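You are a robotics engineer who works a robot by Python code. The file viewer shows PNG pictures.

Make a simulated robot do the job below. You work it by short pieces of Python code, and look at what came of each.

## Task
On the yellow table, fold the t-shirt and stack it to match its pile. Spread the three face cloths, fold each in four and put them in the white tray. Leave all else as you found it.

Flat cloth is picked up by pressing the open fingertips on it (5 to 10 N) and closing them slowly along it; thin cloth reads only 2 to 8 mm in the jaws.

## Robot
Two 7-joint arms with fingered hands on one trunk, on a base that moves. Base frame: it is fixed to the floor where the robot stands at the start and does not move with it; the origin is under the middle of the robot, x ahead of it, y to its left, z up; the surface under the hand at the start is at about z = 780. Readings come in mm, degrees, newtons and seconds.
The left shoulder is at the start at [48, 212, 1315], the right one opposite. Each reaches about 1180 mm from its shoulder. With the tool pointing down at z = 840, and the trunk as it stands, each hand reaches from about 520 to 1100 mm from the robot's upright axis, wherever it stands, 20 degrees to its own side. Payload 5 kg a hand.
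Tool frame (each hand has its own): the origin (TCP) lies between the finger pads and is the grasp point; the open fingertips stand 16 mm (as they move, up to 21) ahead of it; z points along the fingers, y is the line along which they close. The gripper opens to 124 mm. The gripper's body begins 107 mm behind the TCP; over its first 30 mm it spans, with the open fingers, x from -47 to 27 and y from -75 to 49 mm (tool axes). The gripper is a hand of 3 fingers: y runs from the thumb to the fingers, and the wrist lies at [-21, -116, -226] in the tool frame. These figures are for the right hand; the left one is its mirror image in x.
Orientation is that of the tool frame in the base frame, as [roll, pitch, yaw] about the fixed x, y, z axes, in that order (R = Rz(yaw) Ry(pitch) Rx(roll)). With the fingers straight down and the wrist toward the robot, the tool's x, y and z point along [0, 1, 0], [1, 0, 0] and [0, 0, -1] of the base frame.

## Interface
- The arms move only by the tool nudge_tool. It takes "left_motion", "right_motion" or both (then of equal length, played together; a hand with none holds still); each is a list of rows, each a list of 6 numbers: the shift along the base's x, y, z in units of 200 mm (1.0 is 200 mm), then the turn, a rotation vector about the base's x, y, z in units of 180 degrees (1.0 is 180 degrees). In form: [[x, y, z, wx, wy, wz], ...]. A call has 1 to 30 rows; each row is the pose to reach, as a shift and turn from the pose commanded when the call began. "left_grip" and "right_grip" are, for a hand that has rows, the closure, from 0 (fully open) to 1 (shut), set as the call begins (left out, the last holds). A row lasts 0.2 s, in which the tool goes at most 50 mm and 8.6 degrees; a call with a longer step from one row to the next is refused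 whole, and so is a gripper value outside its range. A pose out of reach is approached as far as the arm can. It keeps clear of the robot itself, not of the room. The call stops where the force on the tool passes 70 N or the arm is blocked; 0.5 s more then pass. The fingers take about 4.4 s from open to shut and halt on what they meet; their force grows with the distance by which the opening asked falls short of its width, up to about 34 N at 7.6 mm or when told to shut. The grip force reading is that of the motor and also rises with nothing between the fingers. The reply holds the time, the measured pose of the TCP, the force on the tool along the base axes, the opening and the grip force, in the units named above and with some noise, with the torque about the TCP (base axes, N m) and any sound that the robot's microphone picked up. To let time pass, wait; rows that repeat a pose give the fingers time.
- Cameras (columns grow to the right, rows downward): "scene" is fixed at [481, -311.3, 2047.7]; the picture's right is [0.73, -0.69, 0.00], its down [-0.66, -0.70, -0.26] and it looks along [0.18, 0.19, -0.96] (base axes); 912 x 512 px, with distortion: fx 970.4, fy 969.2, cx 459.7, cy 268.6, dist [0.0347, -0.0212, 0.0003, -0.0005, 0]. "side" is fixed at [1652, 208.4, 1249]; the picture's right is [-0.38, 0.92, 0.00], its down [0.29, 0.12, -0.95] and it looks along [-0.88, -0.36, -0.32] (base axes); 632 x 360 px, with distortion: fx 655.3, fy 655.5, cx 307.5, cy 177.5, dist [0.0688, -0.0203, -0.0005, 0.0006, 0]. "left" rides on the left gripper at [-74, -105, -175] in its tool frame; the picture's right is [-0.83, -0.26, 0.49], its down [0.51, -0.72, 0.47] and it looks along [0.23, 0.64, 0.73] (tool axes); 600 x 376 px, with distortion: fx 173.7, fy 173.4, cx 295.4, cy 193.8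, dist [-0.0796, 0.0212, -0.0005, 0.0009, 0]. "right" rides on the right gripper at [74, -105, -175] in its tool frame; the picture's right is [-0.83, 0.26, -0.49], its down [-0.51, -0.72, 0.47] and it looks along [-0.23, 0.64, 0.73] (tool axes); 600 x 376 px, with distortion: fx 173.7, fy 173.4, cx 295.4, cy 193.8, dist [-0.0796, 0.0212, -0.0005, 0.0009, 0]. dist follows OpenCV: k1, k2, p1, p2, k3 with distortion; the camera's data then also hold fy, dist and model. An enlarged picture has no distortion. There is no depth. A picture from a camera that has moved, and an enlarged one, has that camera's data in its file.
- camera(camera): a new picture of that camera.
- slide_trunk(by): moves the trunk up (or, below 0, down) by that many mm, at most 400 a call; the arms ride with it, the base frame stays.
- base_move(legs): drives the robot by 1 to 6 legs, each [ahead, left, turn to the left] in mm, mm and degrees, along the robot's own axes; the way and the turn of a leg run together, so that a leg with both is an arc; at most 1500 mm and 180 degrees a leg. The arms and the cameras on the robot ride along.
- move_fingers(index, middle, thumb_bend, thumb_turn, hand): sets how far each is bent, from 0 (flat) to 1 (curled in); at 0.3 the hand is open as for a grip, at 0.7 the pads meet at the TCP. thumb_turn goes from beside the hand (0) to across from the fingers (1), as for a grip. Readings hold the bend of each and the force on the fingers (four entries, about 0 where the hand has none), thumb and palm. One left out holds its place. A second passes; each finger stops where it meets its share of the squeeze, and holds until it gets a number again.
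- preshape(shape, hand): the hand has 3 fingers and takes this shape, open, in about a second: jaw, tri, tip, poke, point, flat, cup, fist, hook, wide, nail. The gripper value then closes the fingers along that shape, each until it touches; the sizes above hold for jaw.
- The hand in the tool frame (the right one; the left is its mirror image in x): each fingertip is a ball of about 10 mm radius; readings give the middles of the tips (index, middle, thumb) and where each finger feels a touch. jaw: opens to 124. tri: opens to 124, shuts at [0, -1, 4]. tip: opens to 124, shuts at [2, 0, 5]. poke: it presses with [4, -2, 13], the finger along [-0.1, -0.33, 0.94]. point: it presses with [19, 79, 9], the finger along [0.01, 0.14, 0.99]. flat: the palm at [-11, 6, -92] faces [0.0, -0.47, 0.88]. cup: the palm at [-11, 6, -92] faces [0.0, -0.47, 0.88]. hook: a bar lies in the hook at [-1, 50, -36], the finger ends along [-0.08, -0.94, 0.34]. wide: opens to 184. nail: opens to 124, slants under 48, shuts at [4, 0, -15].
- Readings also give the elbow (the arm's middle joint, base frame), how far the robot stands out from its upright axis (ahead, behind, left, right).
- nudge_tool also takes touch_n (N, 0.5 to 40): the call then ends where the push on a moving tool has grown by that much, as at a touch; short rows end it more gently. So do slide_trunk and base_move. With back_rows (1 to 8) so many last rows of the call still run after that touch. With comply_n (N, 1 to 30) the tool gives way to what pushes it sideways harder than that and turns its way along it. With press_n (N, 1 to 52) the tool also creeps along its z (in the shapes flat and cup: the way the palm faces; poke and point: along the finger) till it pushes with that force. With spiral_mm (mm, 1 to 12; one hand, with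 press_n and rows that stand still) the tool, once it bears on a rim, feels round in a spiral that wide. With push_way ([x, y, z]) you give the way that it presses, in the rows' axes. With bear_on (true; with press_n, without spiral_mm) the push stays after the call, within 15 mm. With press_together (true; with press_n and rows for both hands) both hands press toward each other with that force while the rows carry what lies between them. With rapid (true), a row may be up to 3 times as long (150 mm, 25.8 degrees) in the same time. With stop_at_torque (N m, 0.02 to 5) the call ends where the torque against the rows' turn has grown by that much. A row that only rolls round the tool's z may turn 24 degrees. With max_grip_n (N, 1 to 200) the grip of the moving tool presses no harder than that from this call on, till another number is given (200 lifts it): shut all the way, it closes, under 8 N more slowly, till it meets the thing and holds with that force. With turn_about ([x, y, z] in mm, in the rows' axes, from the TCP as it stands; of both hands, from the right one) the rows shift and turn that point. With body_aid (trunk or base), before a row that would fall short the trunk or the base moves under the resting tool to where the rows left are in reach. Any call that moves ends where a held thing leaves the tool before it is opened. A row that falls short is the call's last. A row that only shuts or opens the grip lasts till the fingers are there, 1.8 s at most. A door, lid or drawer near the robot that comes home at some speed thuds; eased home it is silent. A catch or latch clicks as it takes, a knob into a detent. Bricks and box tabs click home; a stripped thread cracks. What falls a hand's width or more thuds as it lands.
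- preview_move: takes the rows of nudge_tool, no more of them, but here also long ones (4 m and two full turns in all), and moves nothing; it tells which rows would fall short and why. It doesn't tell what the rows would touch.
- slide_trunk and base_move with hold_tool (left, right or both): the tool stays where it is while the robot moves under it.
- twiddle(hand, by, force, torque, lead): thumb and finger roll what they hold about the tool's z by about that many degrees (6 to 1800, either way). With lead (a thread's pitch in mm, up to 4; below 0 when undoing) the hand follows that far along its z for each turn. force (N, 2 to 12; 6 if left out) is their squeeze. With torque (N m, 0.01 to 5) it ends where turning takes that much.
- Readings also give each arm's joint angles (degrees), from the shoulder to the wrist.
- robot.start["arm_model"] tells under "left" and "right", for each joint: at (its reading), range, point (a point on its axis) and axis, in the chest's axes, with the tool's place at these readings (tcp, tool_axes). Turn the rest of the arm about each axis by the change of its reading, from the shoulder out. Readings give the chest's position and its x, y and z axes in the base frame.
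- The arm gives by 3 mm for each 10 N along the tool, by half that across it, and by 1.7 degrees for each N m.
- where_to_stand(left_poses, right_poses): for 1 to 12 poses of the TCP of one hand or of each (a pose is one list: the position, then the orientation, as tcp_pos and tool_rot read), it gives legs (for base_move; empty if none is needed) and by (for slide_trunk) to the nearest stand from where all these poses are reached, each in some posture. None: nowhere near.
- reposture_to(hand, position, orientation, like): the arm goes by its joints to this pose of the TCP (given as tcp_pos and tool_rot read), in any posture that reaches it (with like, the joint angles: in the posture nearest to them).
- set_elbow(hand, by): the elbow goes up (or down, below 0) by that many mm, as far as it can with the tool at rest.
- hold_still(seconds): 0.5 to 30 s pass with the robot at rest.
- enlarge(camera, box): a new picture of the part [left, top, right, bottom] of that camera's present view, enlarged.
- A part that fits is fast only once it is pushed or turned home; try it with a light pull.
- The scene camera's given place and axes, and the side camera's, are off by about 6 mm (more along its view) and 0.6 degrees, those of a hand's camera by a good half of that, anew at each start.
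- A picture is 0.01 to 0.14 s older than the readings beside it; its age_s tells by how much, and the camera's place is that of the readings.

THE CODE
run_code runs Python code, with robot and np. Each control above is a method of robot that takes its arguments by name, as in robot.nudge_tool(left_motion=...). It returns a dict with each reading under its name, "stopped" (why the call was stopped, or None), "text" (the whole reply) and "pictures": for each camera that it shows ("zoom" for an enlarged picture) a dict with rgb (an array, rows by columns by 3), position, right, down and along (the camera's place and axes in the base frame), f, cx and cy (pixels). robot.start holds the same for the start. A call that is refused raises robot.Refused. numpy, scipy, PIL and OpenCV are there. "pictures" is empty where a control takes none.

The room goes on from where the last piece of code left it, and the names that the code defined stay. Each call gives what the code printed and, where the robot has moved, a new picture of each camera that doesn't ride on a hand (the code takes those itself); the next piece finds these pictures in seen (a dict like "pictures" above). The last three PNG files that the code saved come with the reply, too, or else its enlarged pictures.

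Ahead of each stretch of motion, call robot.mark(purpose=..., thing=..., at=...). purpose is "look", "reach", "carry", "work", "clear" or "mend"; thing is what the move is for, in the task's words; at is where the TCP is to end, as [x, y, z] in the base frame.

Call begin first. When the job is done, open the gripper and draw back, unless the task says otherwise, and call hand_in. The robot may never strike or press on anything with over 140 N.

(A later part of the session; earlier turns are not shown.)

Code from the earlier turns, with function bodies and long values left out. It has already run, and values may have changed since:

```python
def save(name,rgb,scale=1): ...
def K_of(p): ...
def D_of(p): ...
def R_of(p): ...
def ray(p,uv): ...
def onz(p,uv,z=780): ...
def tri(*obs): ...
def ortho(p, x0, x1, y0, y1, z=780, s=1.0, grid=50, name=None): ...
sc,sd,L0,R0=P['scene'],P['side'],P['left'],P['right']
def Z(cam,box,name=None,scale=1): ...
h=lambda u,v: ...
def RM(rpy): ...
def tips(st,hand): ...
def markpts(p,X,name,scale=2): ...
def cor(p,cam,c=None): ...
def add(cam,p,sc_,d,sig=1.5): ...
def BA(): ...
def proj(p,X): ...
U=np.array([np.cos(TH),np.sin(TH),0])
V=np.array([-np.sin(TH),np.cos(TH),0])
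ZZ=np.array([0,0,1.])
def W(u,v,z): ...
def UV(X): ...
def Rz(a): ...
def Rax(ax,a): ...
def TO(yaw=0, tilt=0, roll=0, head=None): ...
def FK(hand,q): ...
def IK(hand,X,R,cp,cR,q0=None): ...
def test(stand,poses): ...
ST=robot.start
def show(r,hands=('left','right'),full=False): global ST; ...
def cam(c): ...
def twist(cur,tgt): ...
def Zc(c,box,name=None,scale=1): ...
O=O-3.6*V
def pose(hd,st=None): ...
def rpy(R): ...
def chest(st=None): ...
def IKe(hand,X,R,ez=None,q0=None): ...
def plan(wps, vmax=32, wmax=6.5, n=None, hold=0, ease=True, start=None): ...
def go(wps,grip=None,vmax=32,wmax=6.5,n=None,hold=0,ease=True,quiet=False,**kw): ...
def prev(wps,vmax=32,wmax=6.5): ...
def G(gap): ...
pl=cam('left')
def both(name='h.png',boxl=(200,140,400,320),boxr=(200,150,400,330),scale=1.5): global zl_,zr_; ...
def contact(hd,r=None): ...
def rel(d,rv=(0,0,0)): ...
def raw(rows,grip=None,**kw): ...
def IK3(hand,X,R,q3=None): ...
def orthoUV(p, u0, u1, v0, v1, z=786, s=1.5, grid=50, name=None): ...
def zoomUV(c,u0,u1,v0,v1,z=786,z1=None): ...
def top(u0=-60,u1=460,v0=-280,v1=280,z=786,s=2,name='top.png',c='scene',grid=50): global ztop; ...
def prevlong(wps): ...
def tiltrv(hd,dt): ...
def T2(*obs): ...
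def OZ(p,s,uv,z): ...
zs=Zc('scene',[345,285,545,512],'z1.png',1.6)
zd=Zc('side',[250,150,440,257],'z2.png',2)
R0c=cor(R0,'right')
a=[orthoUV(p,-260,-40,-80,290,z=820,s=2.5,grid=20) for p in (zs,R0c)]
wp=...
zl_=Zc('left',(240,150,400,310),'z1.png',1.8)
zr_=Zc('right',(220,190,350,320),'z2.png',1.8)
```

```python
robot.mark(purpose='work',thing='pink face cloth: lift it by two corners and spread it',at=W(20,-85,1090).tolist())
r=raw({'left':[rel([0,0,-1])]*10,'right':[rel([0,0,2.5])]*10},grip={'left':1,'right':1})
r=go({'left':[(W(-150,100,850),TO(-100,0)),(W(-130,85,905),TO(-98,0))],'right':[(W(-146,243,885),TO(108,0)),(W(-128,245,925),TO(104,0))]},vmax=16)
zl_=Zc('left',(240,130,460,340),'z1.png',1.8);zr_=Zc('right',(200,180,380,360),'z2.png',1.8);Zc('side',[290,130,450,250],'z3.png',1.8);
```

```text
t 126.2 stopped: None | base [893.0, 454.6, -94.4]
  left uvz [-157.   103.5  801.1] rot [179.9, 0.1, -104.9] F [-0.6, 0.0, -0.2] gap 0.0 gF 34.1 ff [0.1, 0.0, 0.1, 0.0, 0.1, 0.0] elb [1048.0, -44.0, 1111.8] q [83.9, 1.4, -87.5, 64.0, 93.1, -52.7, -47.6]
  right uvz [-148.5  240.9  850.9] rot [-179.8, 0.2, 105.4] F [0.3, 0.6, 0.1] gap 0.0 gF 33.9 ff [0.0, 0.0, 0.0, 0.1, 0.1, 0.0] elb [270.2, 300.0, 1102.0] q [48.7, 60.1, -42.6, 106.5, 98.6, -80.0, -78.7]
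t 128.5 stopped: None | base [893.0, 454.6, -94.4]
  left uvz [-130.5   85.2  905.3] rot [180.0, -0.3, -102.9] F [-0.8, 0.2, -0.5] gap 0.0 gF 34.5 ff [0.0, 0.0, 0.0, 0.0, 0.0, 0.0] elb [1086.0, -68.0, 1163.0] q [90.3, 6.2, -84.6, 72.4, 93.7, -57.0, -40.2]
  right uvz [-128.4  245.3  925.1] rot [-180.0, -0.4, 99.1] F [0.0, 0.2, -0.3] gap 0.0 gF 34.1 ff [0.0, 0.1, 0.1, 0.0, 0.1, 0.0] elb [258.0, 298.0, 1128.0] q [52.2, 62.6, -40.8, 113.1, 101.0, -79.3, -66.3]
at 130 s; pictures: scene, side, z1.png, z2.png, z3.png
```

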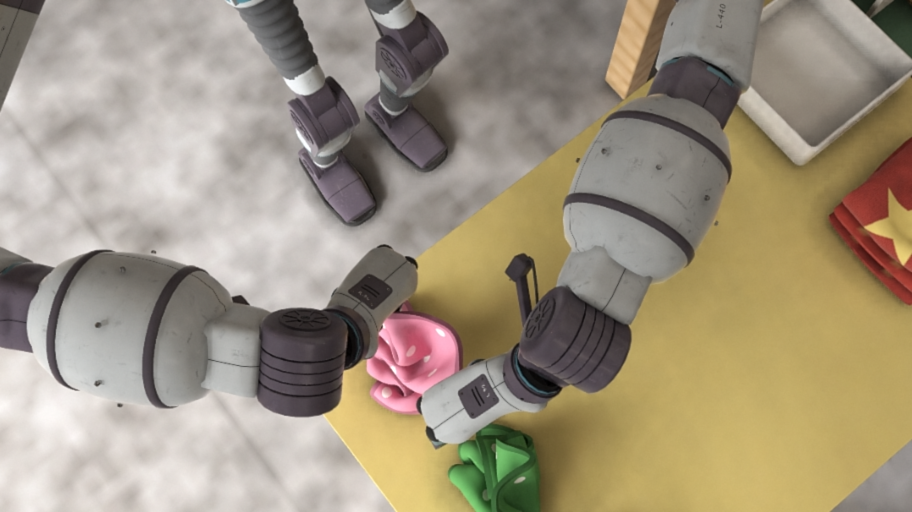

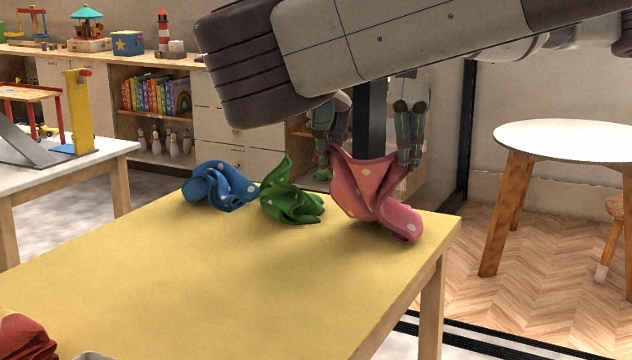

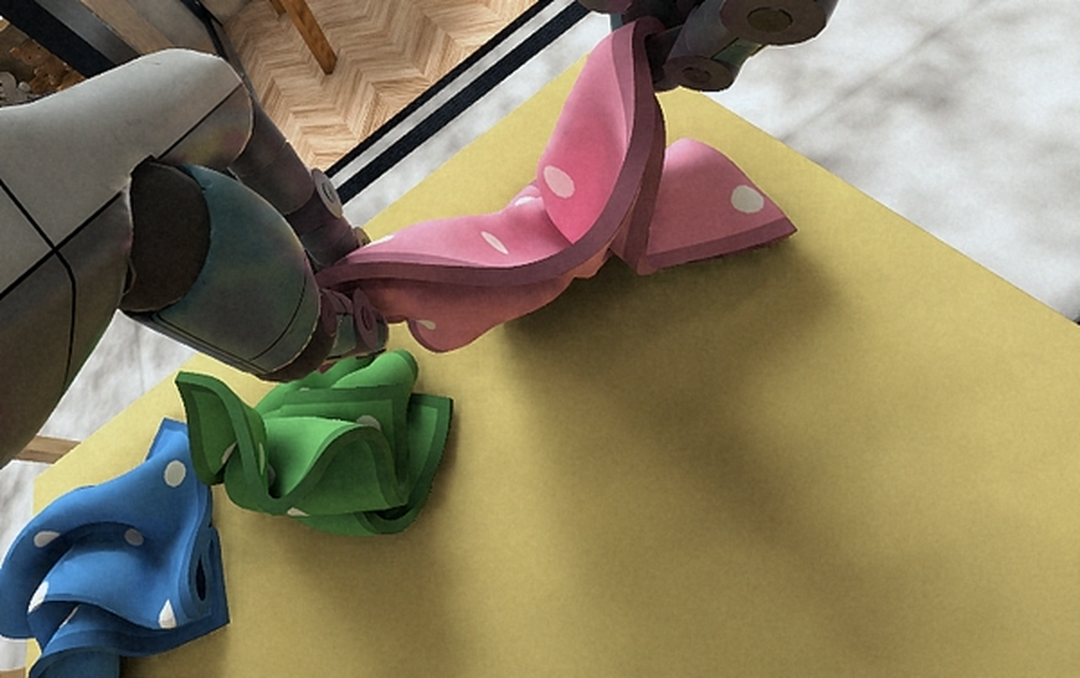

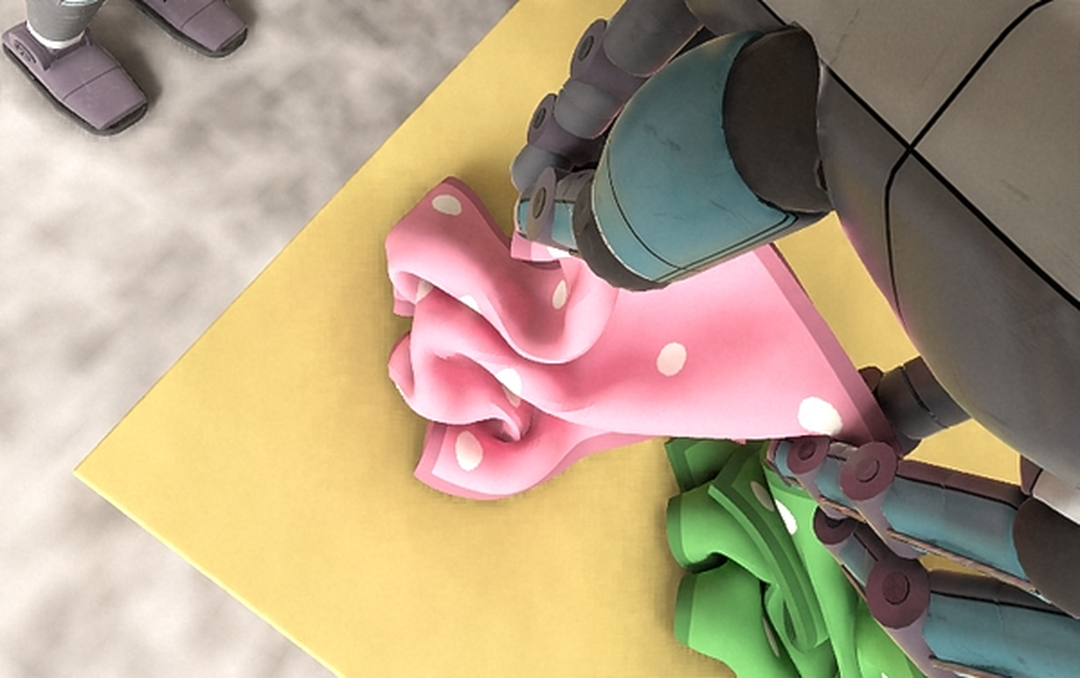

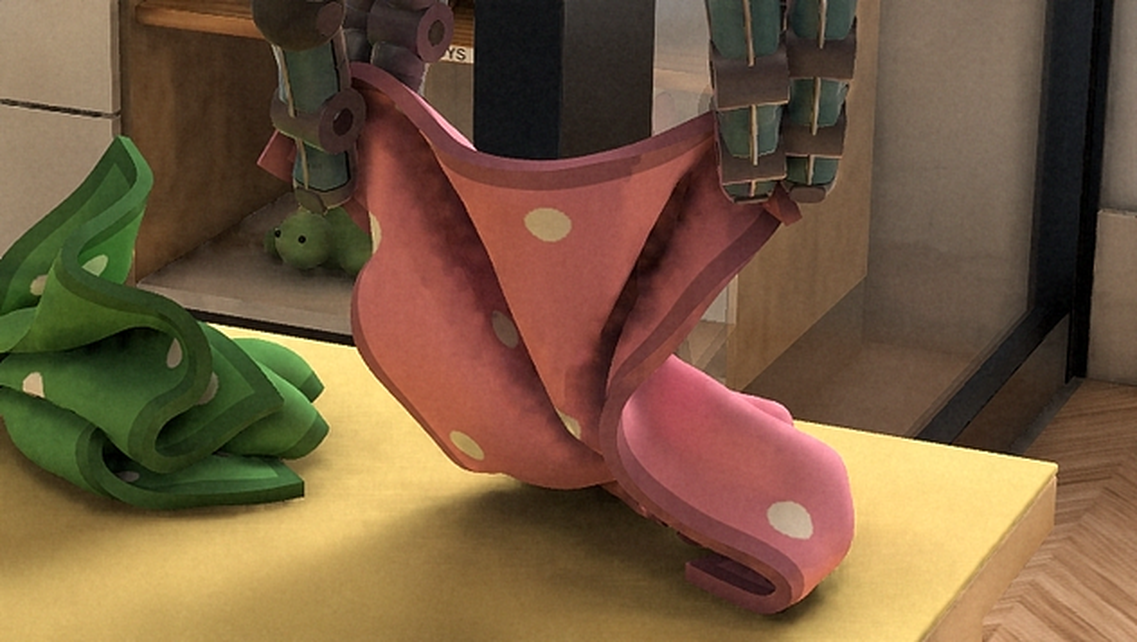

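```python
print(TO(-90,0,15)[:,2]@V,TO(90,0,15)[:,2]@V)
wp={'left':[(W(-95,60,1000),TO(-94,0,6)),(W(-30,10,1070),TO(-91,0,12)),(W(40,-60,1085),TO(-90,0,15))],
    'right':[(W(-95,245,1005),TO(98,0,-6)),(W(-30,215,1070),TO(93,0,-12)),(W(40,155,1085),TO(90,0,-15))]}
for hd in wp:
    X,R=wp[hd][-1];print(hd,'tool z in uvz',np.round([R[:,2]@U,R[:,2]@V,R[2,2]],2).tolist())
prev(wp,vmax=22)
```

```text
-0.25881904510252074 0.25881904510252074
left tool z in uvz [-0.0, -0.26, -0.97]
right tool z in uvz [0.0, -0.26, -0.97]
17 rows: every row is in reach
left fingertips at the last pose, as now bent (base frame): [[726.0, -357.0, 1077.0], [730.0, -378.0, 1084.0], [743.0, -365.0, 1081.0]]
right fingertips at the last pose, as now bent (base frame): [[754.0, -141.0, 1079.0], [753.0, -160.0, 1082.0], [742.0, -148.0, 1081.0]]
at 132 s; pictures: scene, side
```

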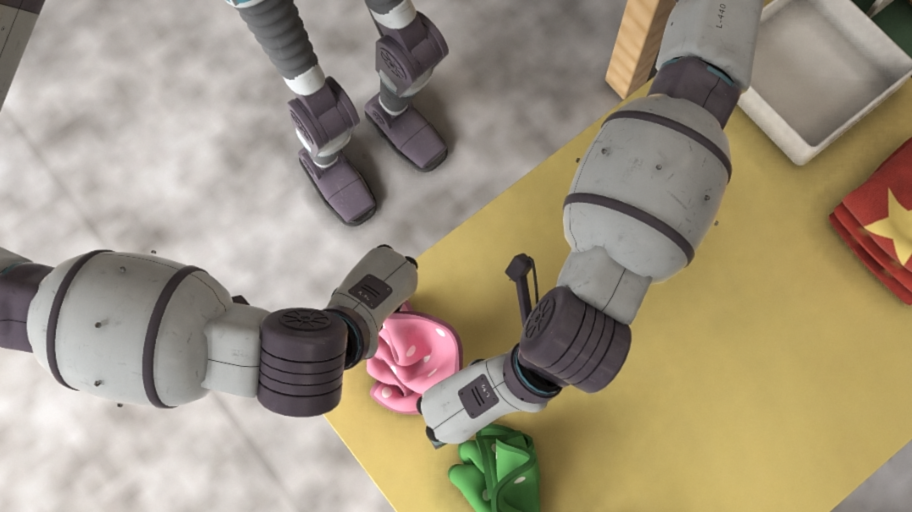

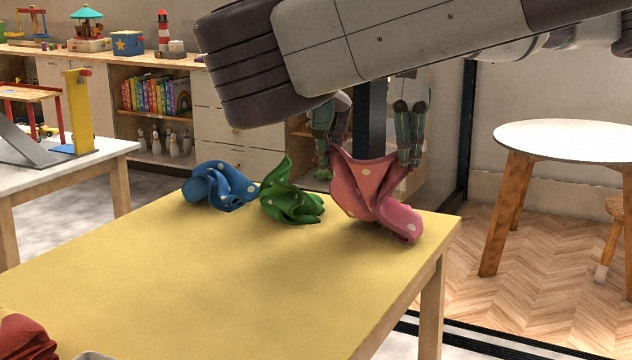

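```python
wp['right']=[(W(-95,245,1005),TO(98,0,5)),(W(-30,215,1070),TO(93,0,10)),(W(40,155,1085),TO(90,0,12))]
prev(wp,vmax=22)
r=go(wp,vmax=22,hold=2)
zd=Zc('side',[170,20,450,290],'z3.png',1.8);save('l.png',cam('left')['rgb'],2);save('r.png',cam('right')['rgb'],2)
```

```text
17 rows: every row is in reach
left fingertips at the last pose, as now bent (base frame): [[726.0, -357.0, 1077.0], [730.0, -378.0, 1084.0], [743.0, -365.0, 1081.0]]
right fingertips at the last pose, as now bent (base frame): [[754.0, -139.0, 1083.0], [753.0, -157.0, 1077.0], [742.0, -146.0, 1081.0]]
t 136.3 stopped: None | base [893.0, 454.6, -94.4]
  left uvz [  40.3  -60.2 1084.5] rot [-179.7, -15.0, -95.1] F [-0.3, 1.1, -0.4] gap 0.0 gF 33.4 ff [0.0, 0.1, 0.1, 0.0, 0.0, 0.0] elb [1208.1, -78.0, 1261.9] q [101.6, 21.0, -78.5, 76.8, 93.5, -59.4, -44.0]
  right uvz [  40.2  155.2 1084.9] rot [-180.0, -11.7, 84.8] F [-0.3, -0.8, 0.0] gap 0.0 gF 33.6 ff [0.0, 0.0, 0.1, 0.0, 0.0, 0.0] elb [367.9, 109.1, 1129.0] q [76.3, 40.3, -46.1, 103.5, 99.8, -90.2, -29.3]
at 138 s; pictures: scene, side, z3.png, l.png, r.png
```

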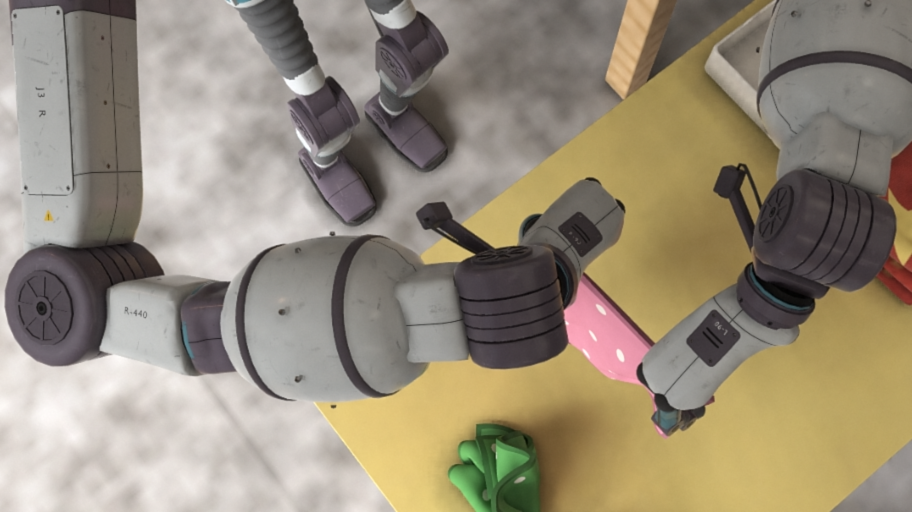

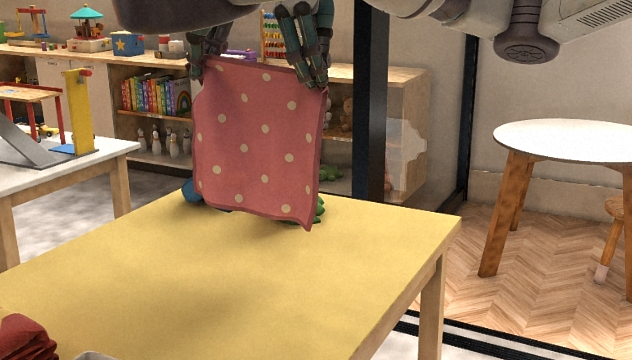

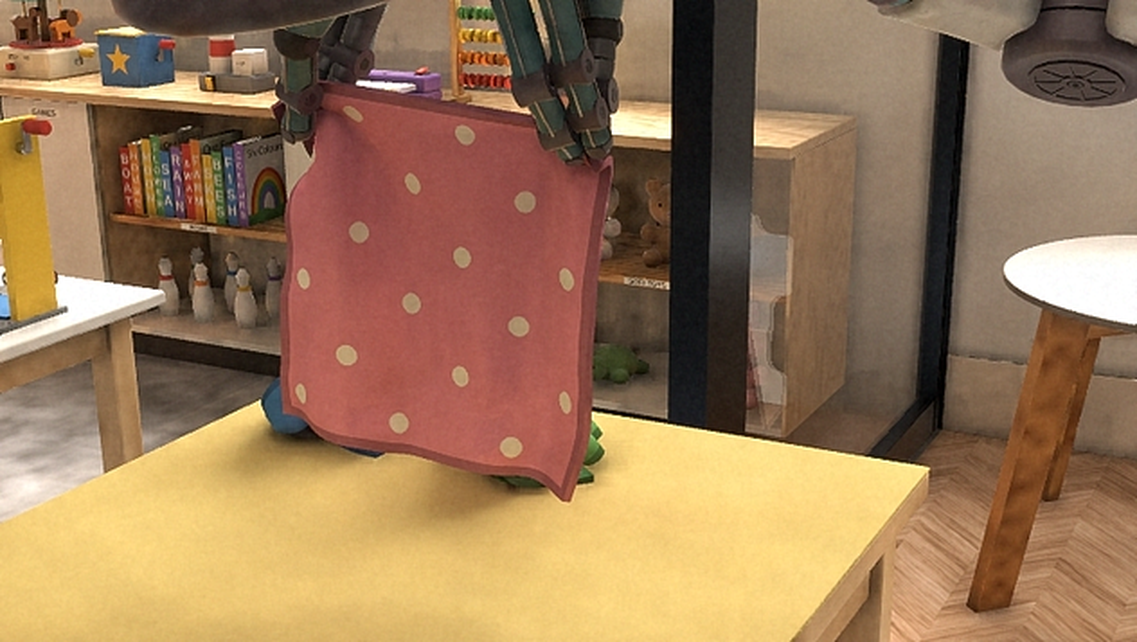

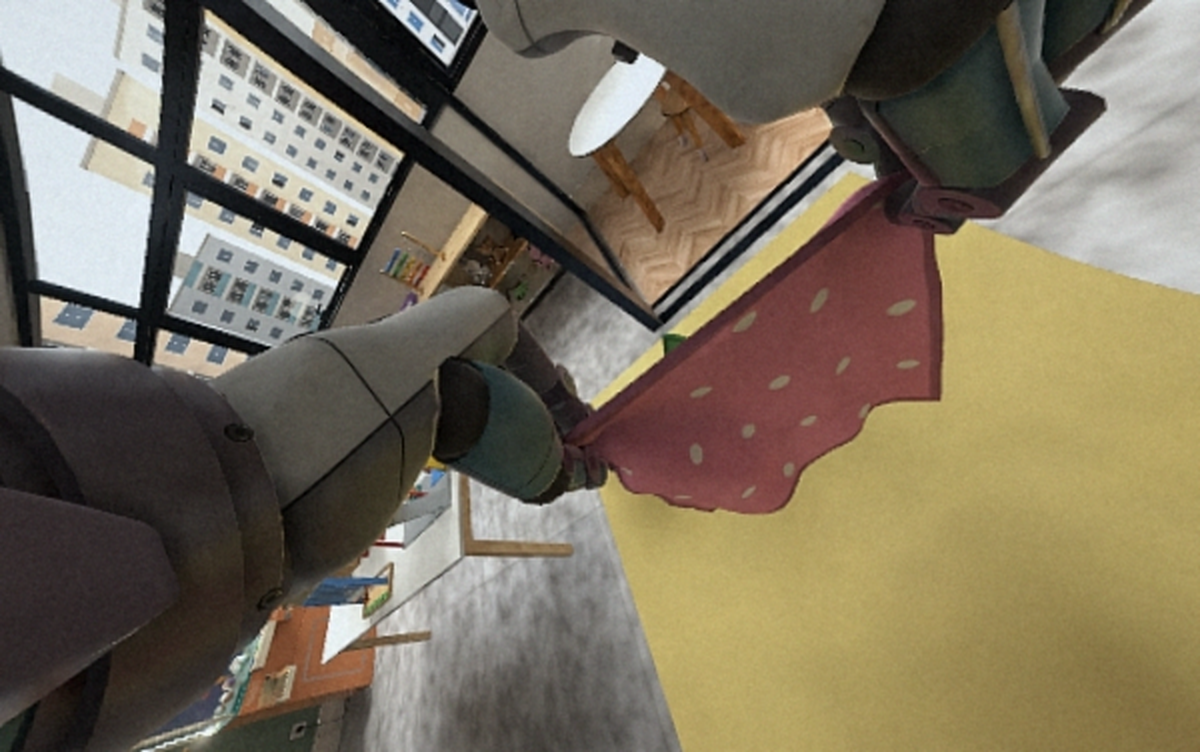

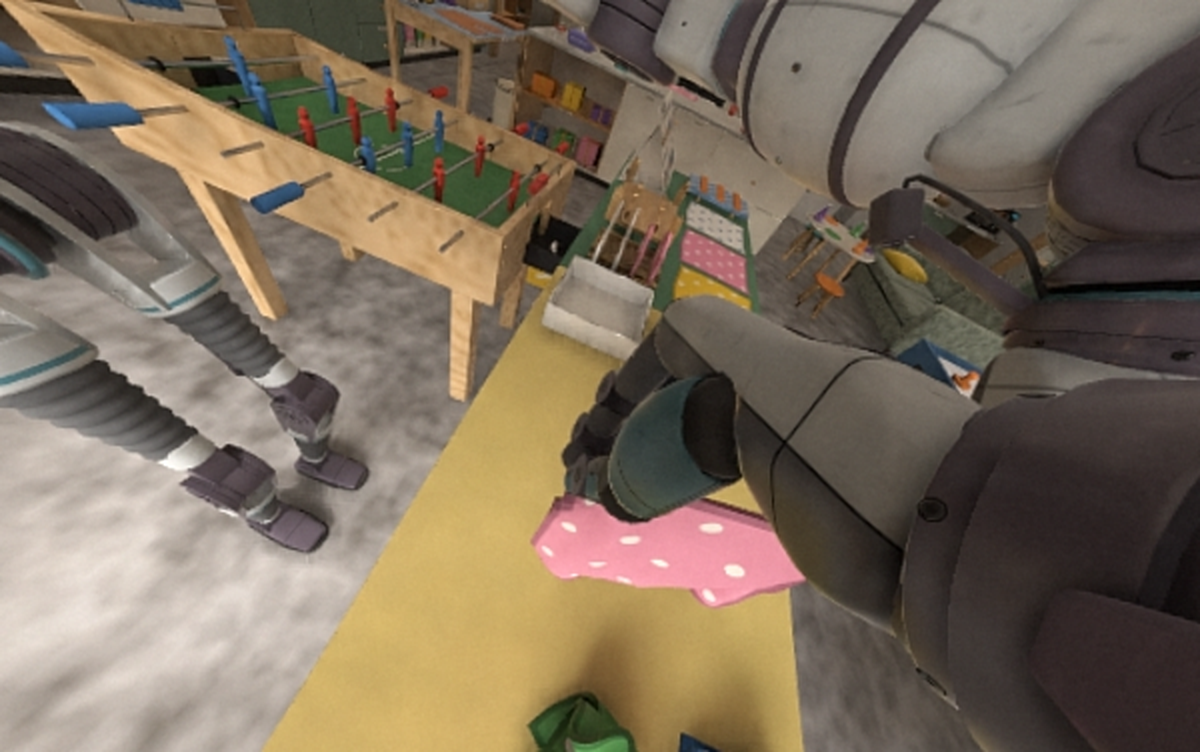

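```python
def onu(p,s,uv,u):
    d=ray(p,((uv[0]+.5)/s-.5,(uv[1]+.5)/s-.5))[0];o=np.array(p['position']);t=(u-(o-O)@U)/(d@U);return UV(o+t*d).round(0)
print([onu(zd,1.8,uv,u) for uv,u in (((567,500),55),((400,458),40),((285,412),20),((610,160),45),((275,105),40))])
lay=[(46,1045,0,13),(105,998,4,12),(195,920,14,10),(262,846,25,8),(288,814,32,6)]
wp={'left':[(W(u,-59,z),TO(-90+t/4,t,ro)) for u,z,t,ro in lay],'right':[(W(u,154,z),TO(90,-t,ro)) for u,z,t,ro in lay]}
prev(wp,vmax=20)
r=go(wp,vmax=20)
top(u0=-20,u1=380,v0=-130,v1=230,s=2);save('l.png',cam('left')['rgb'],2);save('r.png',cam('right')['rgb'],2)
```

```text
[array([ 55., 144., 844.]), array([ 40.,   3., 845.]), array([  20., -112.,  855.]), array([  45.,  172., 1072.]), array([  40.,  -86., 1090.])]
21 rows: every row is in reach
left fingertips at the last pose, as now bent (base frame): [[970.0, -377.0, 812.0], [977.0, -398.0, 813.0], [986.0, -384.0, 805.0]]
right fingertips at the last pose, as now bent (base frame): [[1000.0, -162.0, 810.0], [996.0, -180.0, 807.0], [988.0, -169.0, 816.0]]
t 144.6 stopped: None | base [893.0, 454.6, -94.4]
  left uvz [288.4 -59.1 814.3] rot [147.8, -5.3, -83.5] F [-1.2, 0.7, 0.0] gap 0.0 gF 33.7 ff [0.0, 0.1, 0.0, 0.0, 0.0, 0.1] elb [1316.1, 45.0, 1051.8] q [67.5, 33.1, -54.5, 56.2, 129.1, -59.5, -97.0]
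  right uvz [288.4 153.3 814.2] rot [-147.7, -5.1, 81.9] F [-0.1, -1.0, 0.1] gap 0.0 gF 34.3 ff [0.0, 0.0, 0.0, 0.1, 0.0, 0.0] elb [634.2, 7.8, 1072.0] q [78.0, 6.2, -77.1, 77.9, 64.0, -88.6, -18.4]
at 146 s; pictures: scene, side, top.png, l.png, r.png
```

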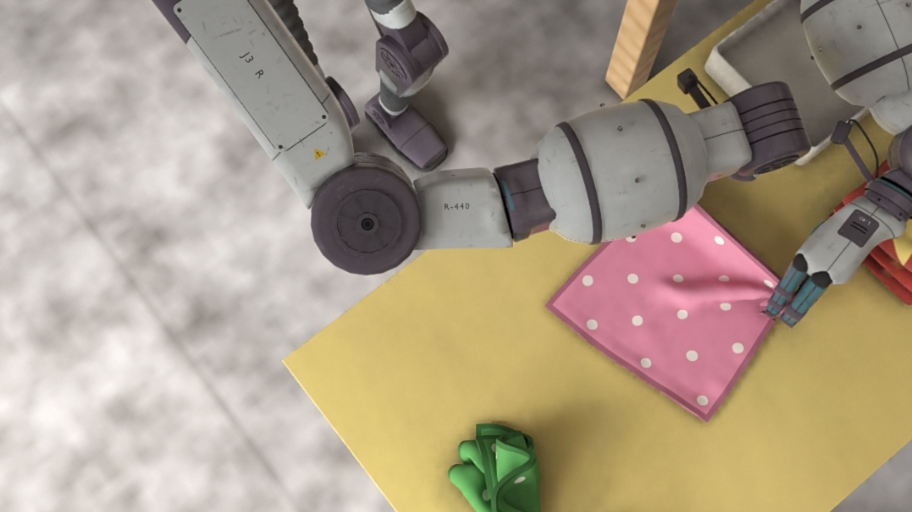

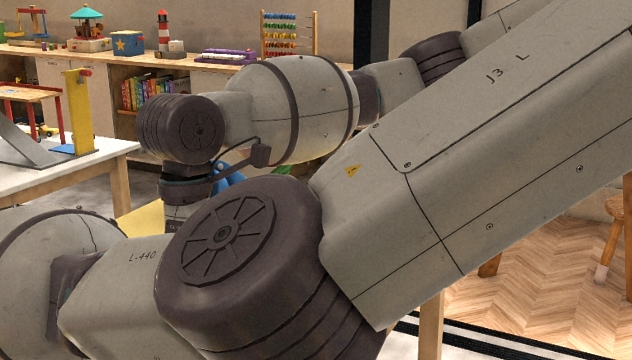

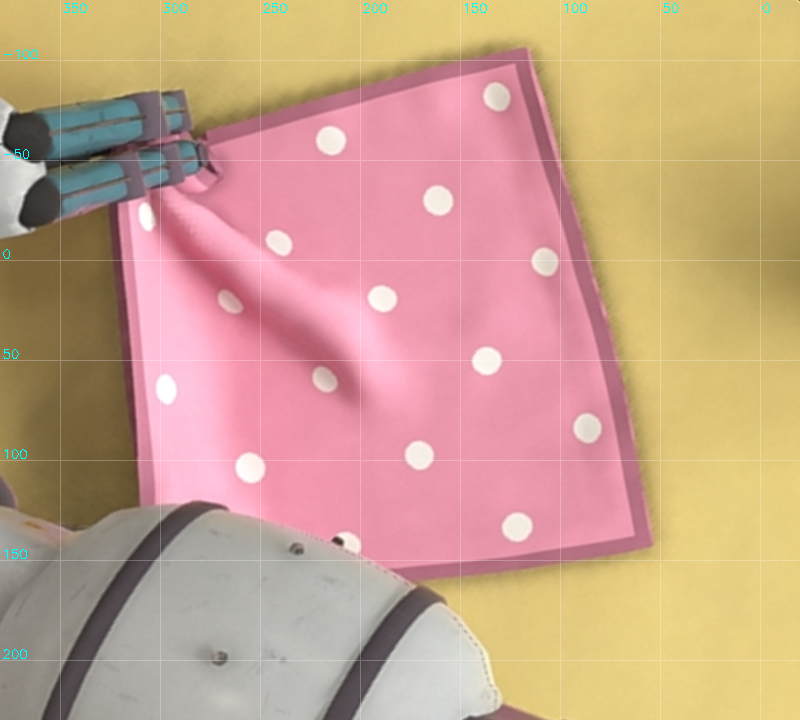

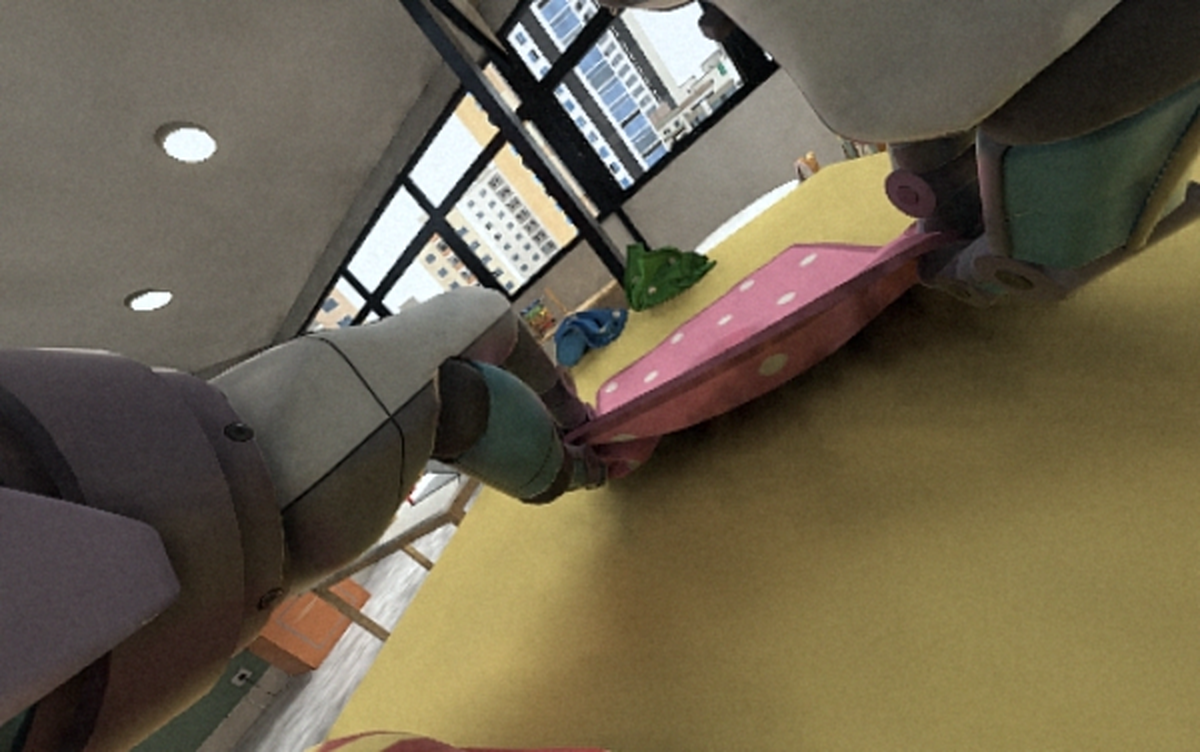

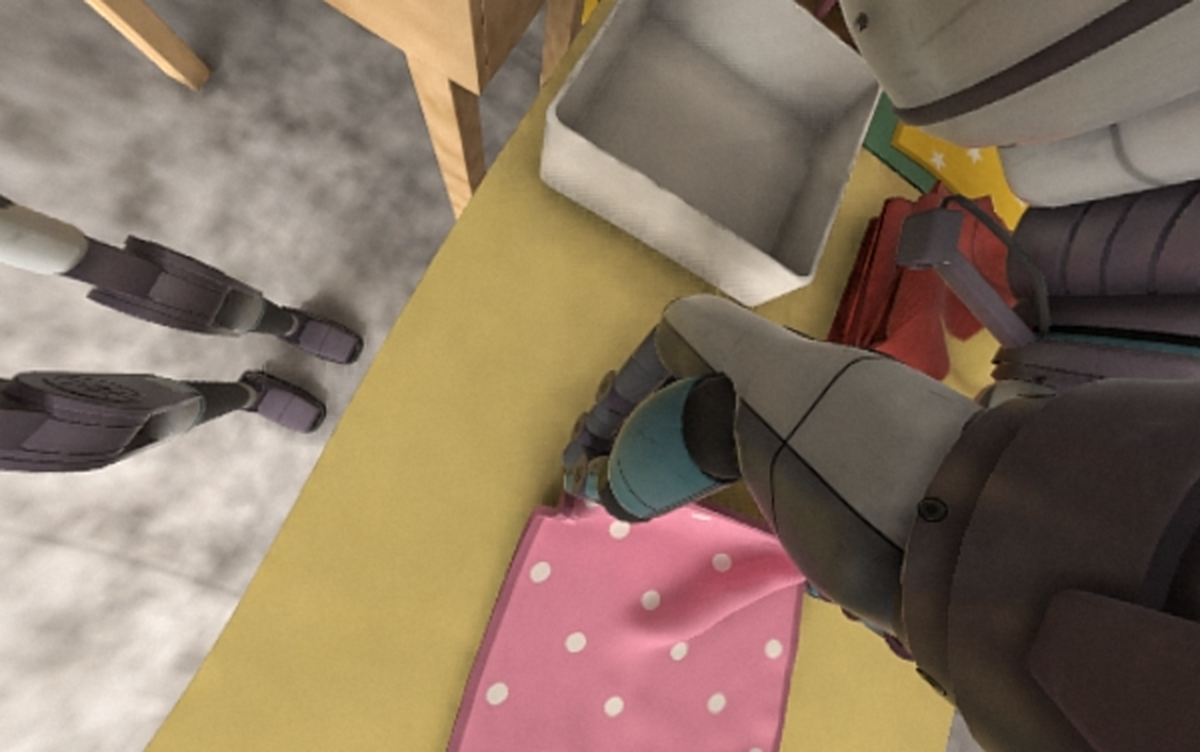

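```python
robot.mark(purpose='clear',thing='pink face cloth, spread',at=W(320,-40,850).tolist())
wp={'left':[(W(292,-59,819),TO(-82,26,4)),(W(304,-56,834),TO(-80,14,2)),(W(322,-45,856),TO(-78,3,0))],'right':[(W(290,154,819),TO(91,-26,4)),(W(294,156,834),TO(95,-14,2)),(W(294,162,856),TO(100,-3,0))]}
r=go(wp,grip={'left':G(36),'right':G(36)},n=12)
top(u0=0,u1=420,v0=-140,v1=230,s=2);both(boxl=(230,130,460,340),boxr=(200,170,420,376))
```

```text
t 148.8 stopped: None | base [893.0, 454.6, -94.4]
  left uvz [321.7 -45.4 855.2] rot [176.8, 0.4, -83.1] F [-0.8, -0.2, -0.2] gap 35.2 gF 0.0 ff [0.0, 0.0, 0.0, 0.0, 0.0, 0.0] elb [1346.0, 8.0, 1148.0] q [82.8, 38.3, -73.3, 67.5, 107.1, -59.7, -63.4]
  right uvz [293.  162.1 855.8] rot [-177.0, -0.2, 94.8] F [-0.1, -0.4, -0.1] gap 35.6 gF 0.2 ff [0.1, 0.0, 0.1, 0.0, 0.1, 0.0] elb [540.9, 56.9, 1035.1] q [70.6, 17.6, -66.1, 92.1, 73.5, -72.0, -37.3]
at 149 s; pictures: scene, side, top.png, h.png
```

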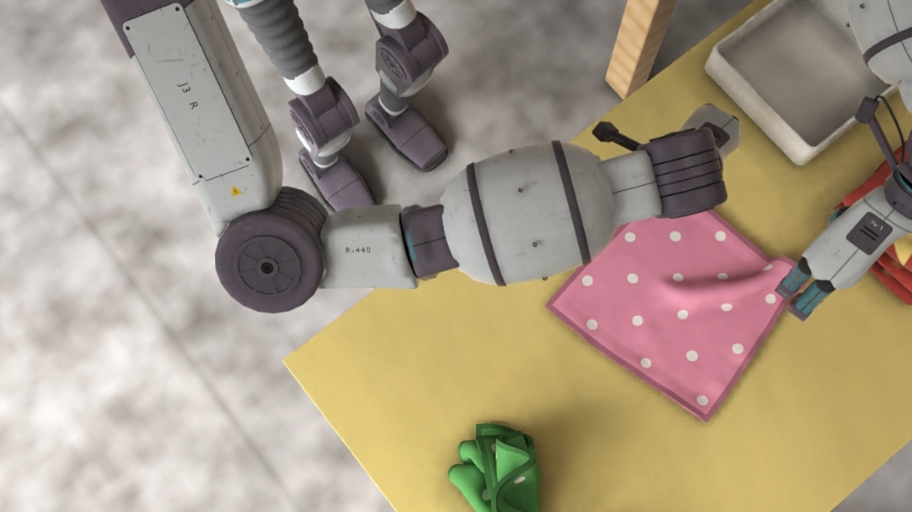

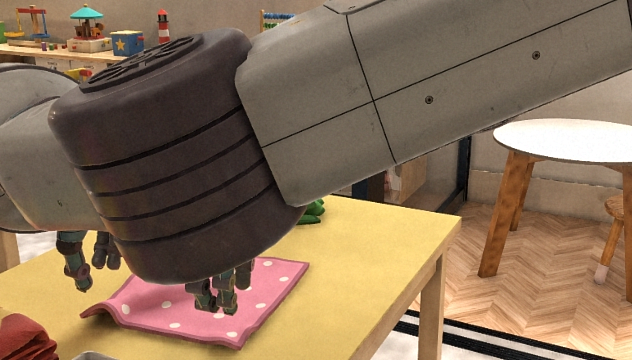

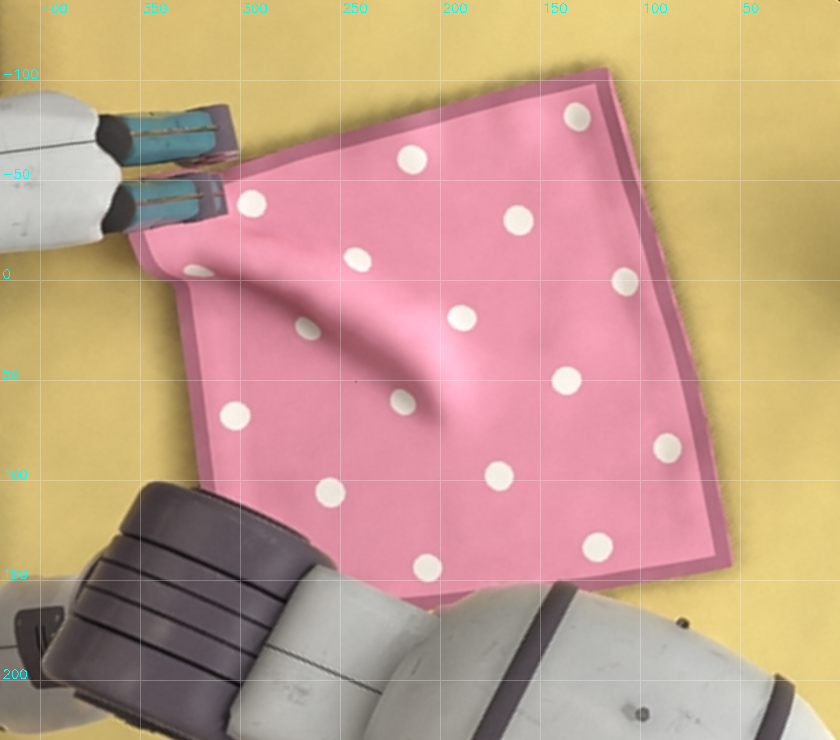

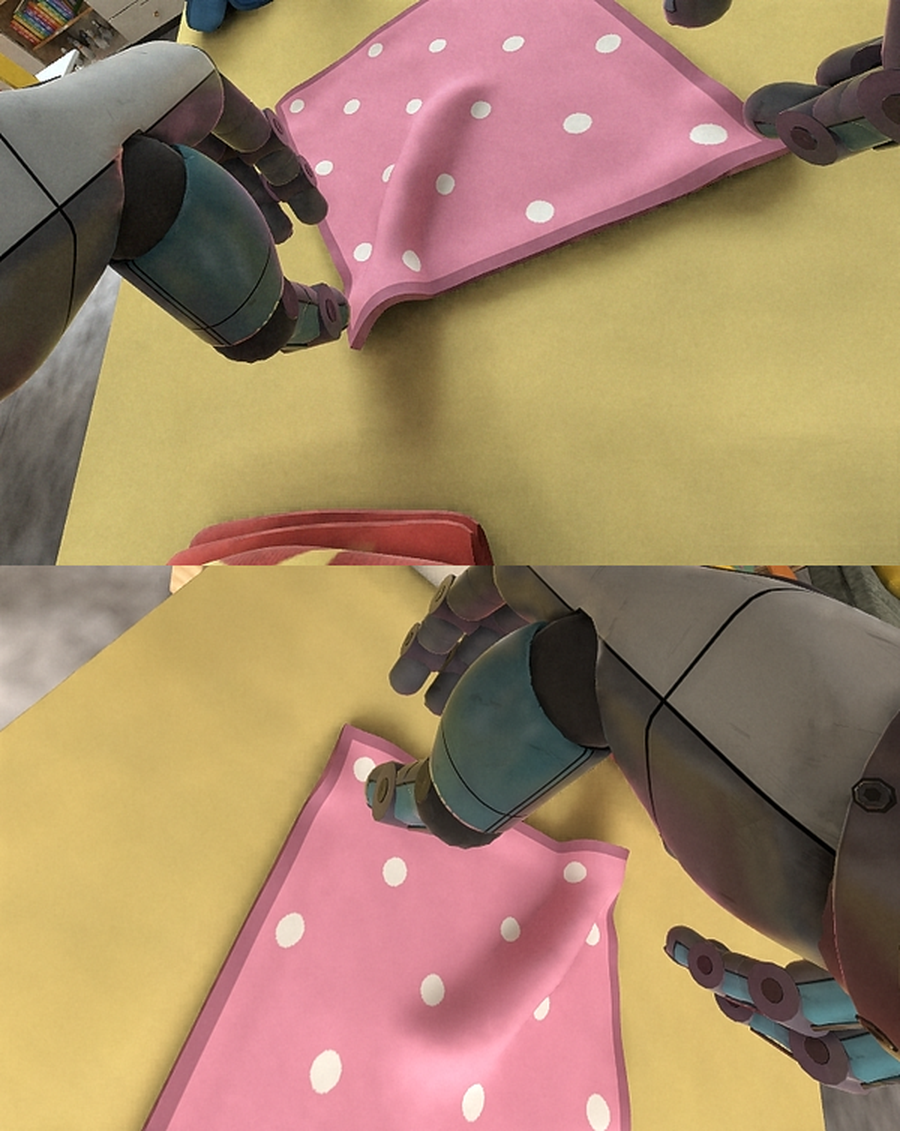

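```python
def B(which,uv): # point in the stacked 'h.png'
    return (zl_,1.5,uv) if which=='l' else (zr_,1.5,(uv[0],uv[1]-564))
print('P4',T2(B('l',(358,348)),B('r',(628,851))))
print('P3',OZ(*B('r',(345,725)),786),OZ(*B('l',(795,148)),786))
print('ridge dot',T2(B('l',(411,261)),B('r',(574,872))),T2(B('l',(444,184)),B('r',(510,929))),'flat dot',T2(B('l',(578,123)),B('r',(395,871))))
print('dots',T2(B('l',(481,110)),B('r',(432,989))),T2(B('l',(363,252)),B('r',(593,934))))
zd=Zc('side',[60,230,330,360],'z1.png',1.8)
a=[orthoUV(p,200,420,-100,220,z=786,s=2.5,grid=20) for p in (zl_,zr_)];save('o1.png',np.hstack(a))
```

```text
P4 (array([357., -45., 802.]), [0.5, 0.5])
P3 [311. 176. 786.] [311. 175. 786.]
ridge dot (array([318.,  -5., 800.]), [1.6, 1.6]) (array([269.,  24., 789.]), [1.6, 1.6]) flat dot (array([258., 107., 787.]), [1.2, 1.2])
dots (array([222.,  61., 788.]), [1.4, 1.4]) (array([297., -38., 789.]), [0.8, 0.8])
at 149 s; pictures: z1.png, o1.png
```

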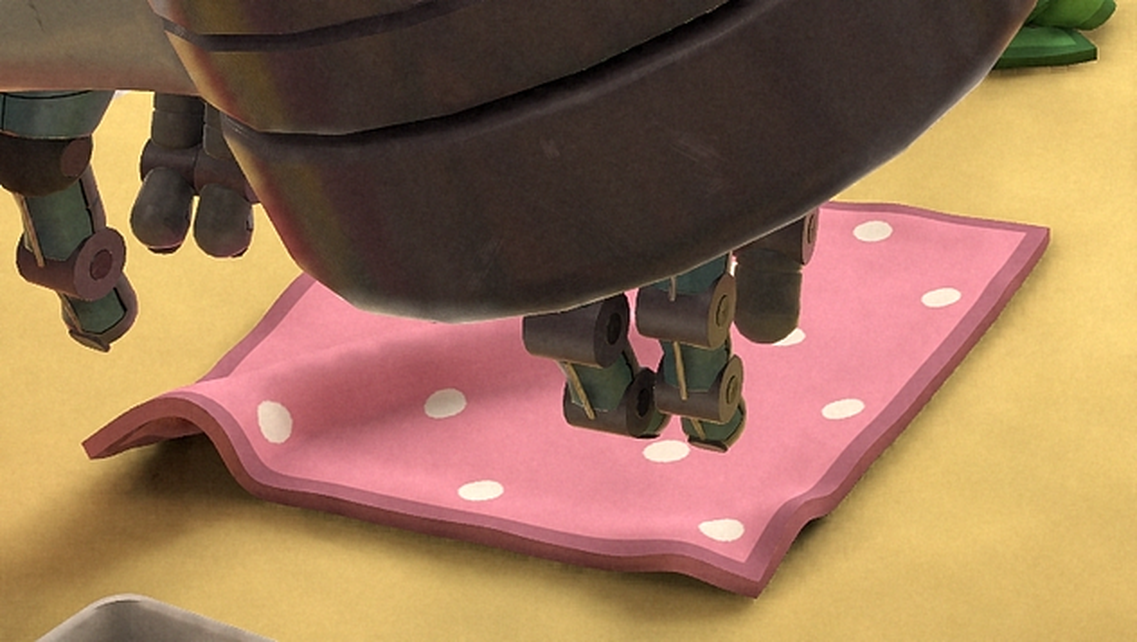

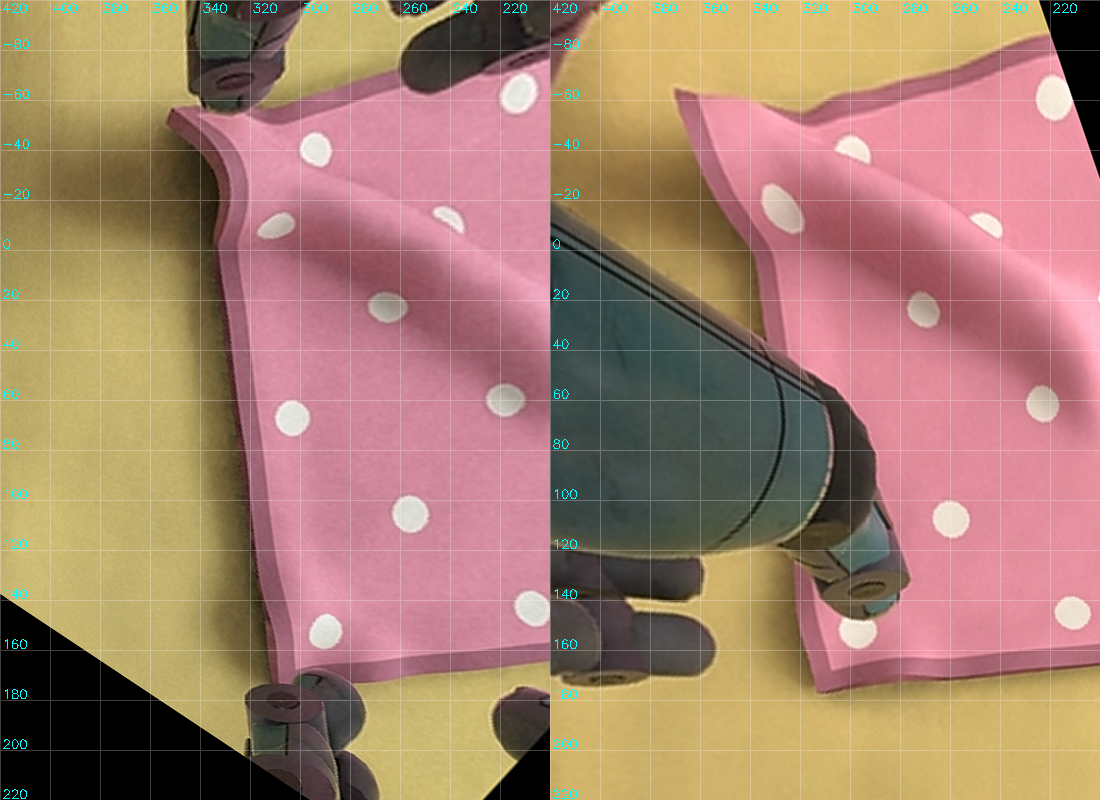

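```python
robot.mark(purpose='work',thing='pink face cloth: smooth it flat',at=W(352,-50,801).tolist())
r=go({'left':[(W(340,-33,830),TO(-80,2)),(W(342.5,-31,808),TO(-80,2))],'right':[(W(299,152,830),TO(98,0)),(W(300,150,807),TO(98,0.5))]},vmax=16)
r=raw({'left':[rel(-ZZ*2)]*5,'right':[rel(-ZZ*2)]*5},press_n=5)
print(contact('left'),contact('right'),UV(tips(ST,'left')),UV(tips(ST,'right')))
n=6
r=raw({'left':[rel((10*U-17*V)*(i+1)/n-ZZ*0.5) for i in range(n)],'right':[rel((6*U+10*V)*(i+1)/n-ZZ*0.5) for i in range(n)]},press_n=5)
print(contact('left'),contact('right'),UV(tips(ST,'left')),UV(tips(ST,'right')))
top(u0=0,u1=420,v0=-140,v1=230,s=2);both(boxl=(230,100,500,340),boxr=(180,170,420,376))
```

```text
t 150.5 stopped: None | base [893.0, 454.6, -94.4]
  left uvz [341.9 -31.2 809.1] rot [177.9, -0.2, -84.9] F [-0.6, 0.1, -0.2] gap 35.2 gF 0.1 ff [0.1, 0.1, 0.1, 0.0, 0.0, 0.1] elb [1350.2, 17.9, 1132.1] q [80.1, 38.8, -74.1, 66.1, 107.4, -58.7, -68.5]
  right uvz [300.5 150.2 807.4] rot [179.8, 0.1, 93.2] F [-0.3, -0.3, 0.4] gap 35.6 gF 0.0 ff [0.0, 0.0, 0.0, 0.0, 0.0, 0.1] elb [549.1, 73.0, 1011.9] q [67.0, 16.8, -65.6, 87.2, 73.2, -66.7, -42.1]
t 152.0 stopped: None | base [893.0, 454.6, -94.4]
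  left uvz [342.1 -30.5 799.7] rot [178.0, -0.2, -84.8] F [-0.5, 0.1, 6.2] gap 36.0 gF 0.1 ff [0.0, 0.1, 0.0, 0.0, 4.2, 0.0] elb [1347.0, 18.9, 1127.0] q [79.4, 38.3, -73.9, 65.2, 107.1, -58.4, -69.2]
  right uvz [301.  151.  799.2] rot [179.7, 0.3, 93.2] F [-0.6, -0.7, 5.9] gap 36.0 gF 0.1 ff [0.1, 0.0, 0.0, 0.0, 0.0, 0.0] elb [550.1, 75.2, 1008.9] q [66.5, 16.7, -65.7, 86.6, 73.0, -66.1, -42.8]
[24.  2.] [-46.  -2.] [[314.6 -27.1 795.6]
 [317.4 -50.7 796.1]
 [371.2 -25.8 793.8]] [[326.8 162.  794.2]
 [331.3 140.7 794.3]
 [272.4 146.2 795.4]]
t 153.7 stopped: None | base [893.0, 454.6, -94.4]
  left uvz [351.  -46.9 799.5] rot [177.9, -0.2, -85.0] F [-1.7, 1.9, 4.1] gap 36.8 gF 0.0 ff [0.0, 0.0, 0.1, 0.1, 2.6, 0.0] elb [1333.9, 10.1, 1126.1] q [79.9, 36.5, -72.8, 60.5, 107.9, -60.4, -72.1]
  right uvz [306.1 160.  799.3] rot [179.5, 0.5, 93.3] F [-1.3, -2.0, 6.6] gap 36.4 gF 0.1 ff [0.0, 0.0, 0.1, 0.0, 0.0, 0.1] elb [551.0, 77.9, 1006.0] q [66.0, 16.6, -65.9, 87.8, 72.1, -65.8, -41.8]
[21. 12.] [-36.  -6.] [[323.  -42.7 795.9]
 [326.4 -66.4 796.5]
 [377.9 -42.1 794.9]] [[331.8 171.1 794.4]
 [336.4 149.8 794.6]
 [277.7 156.2 794.9]]
at 154 s; pictures: scene, side, top.png, h.png
```

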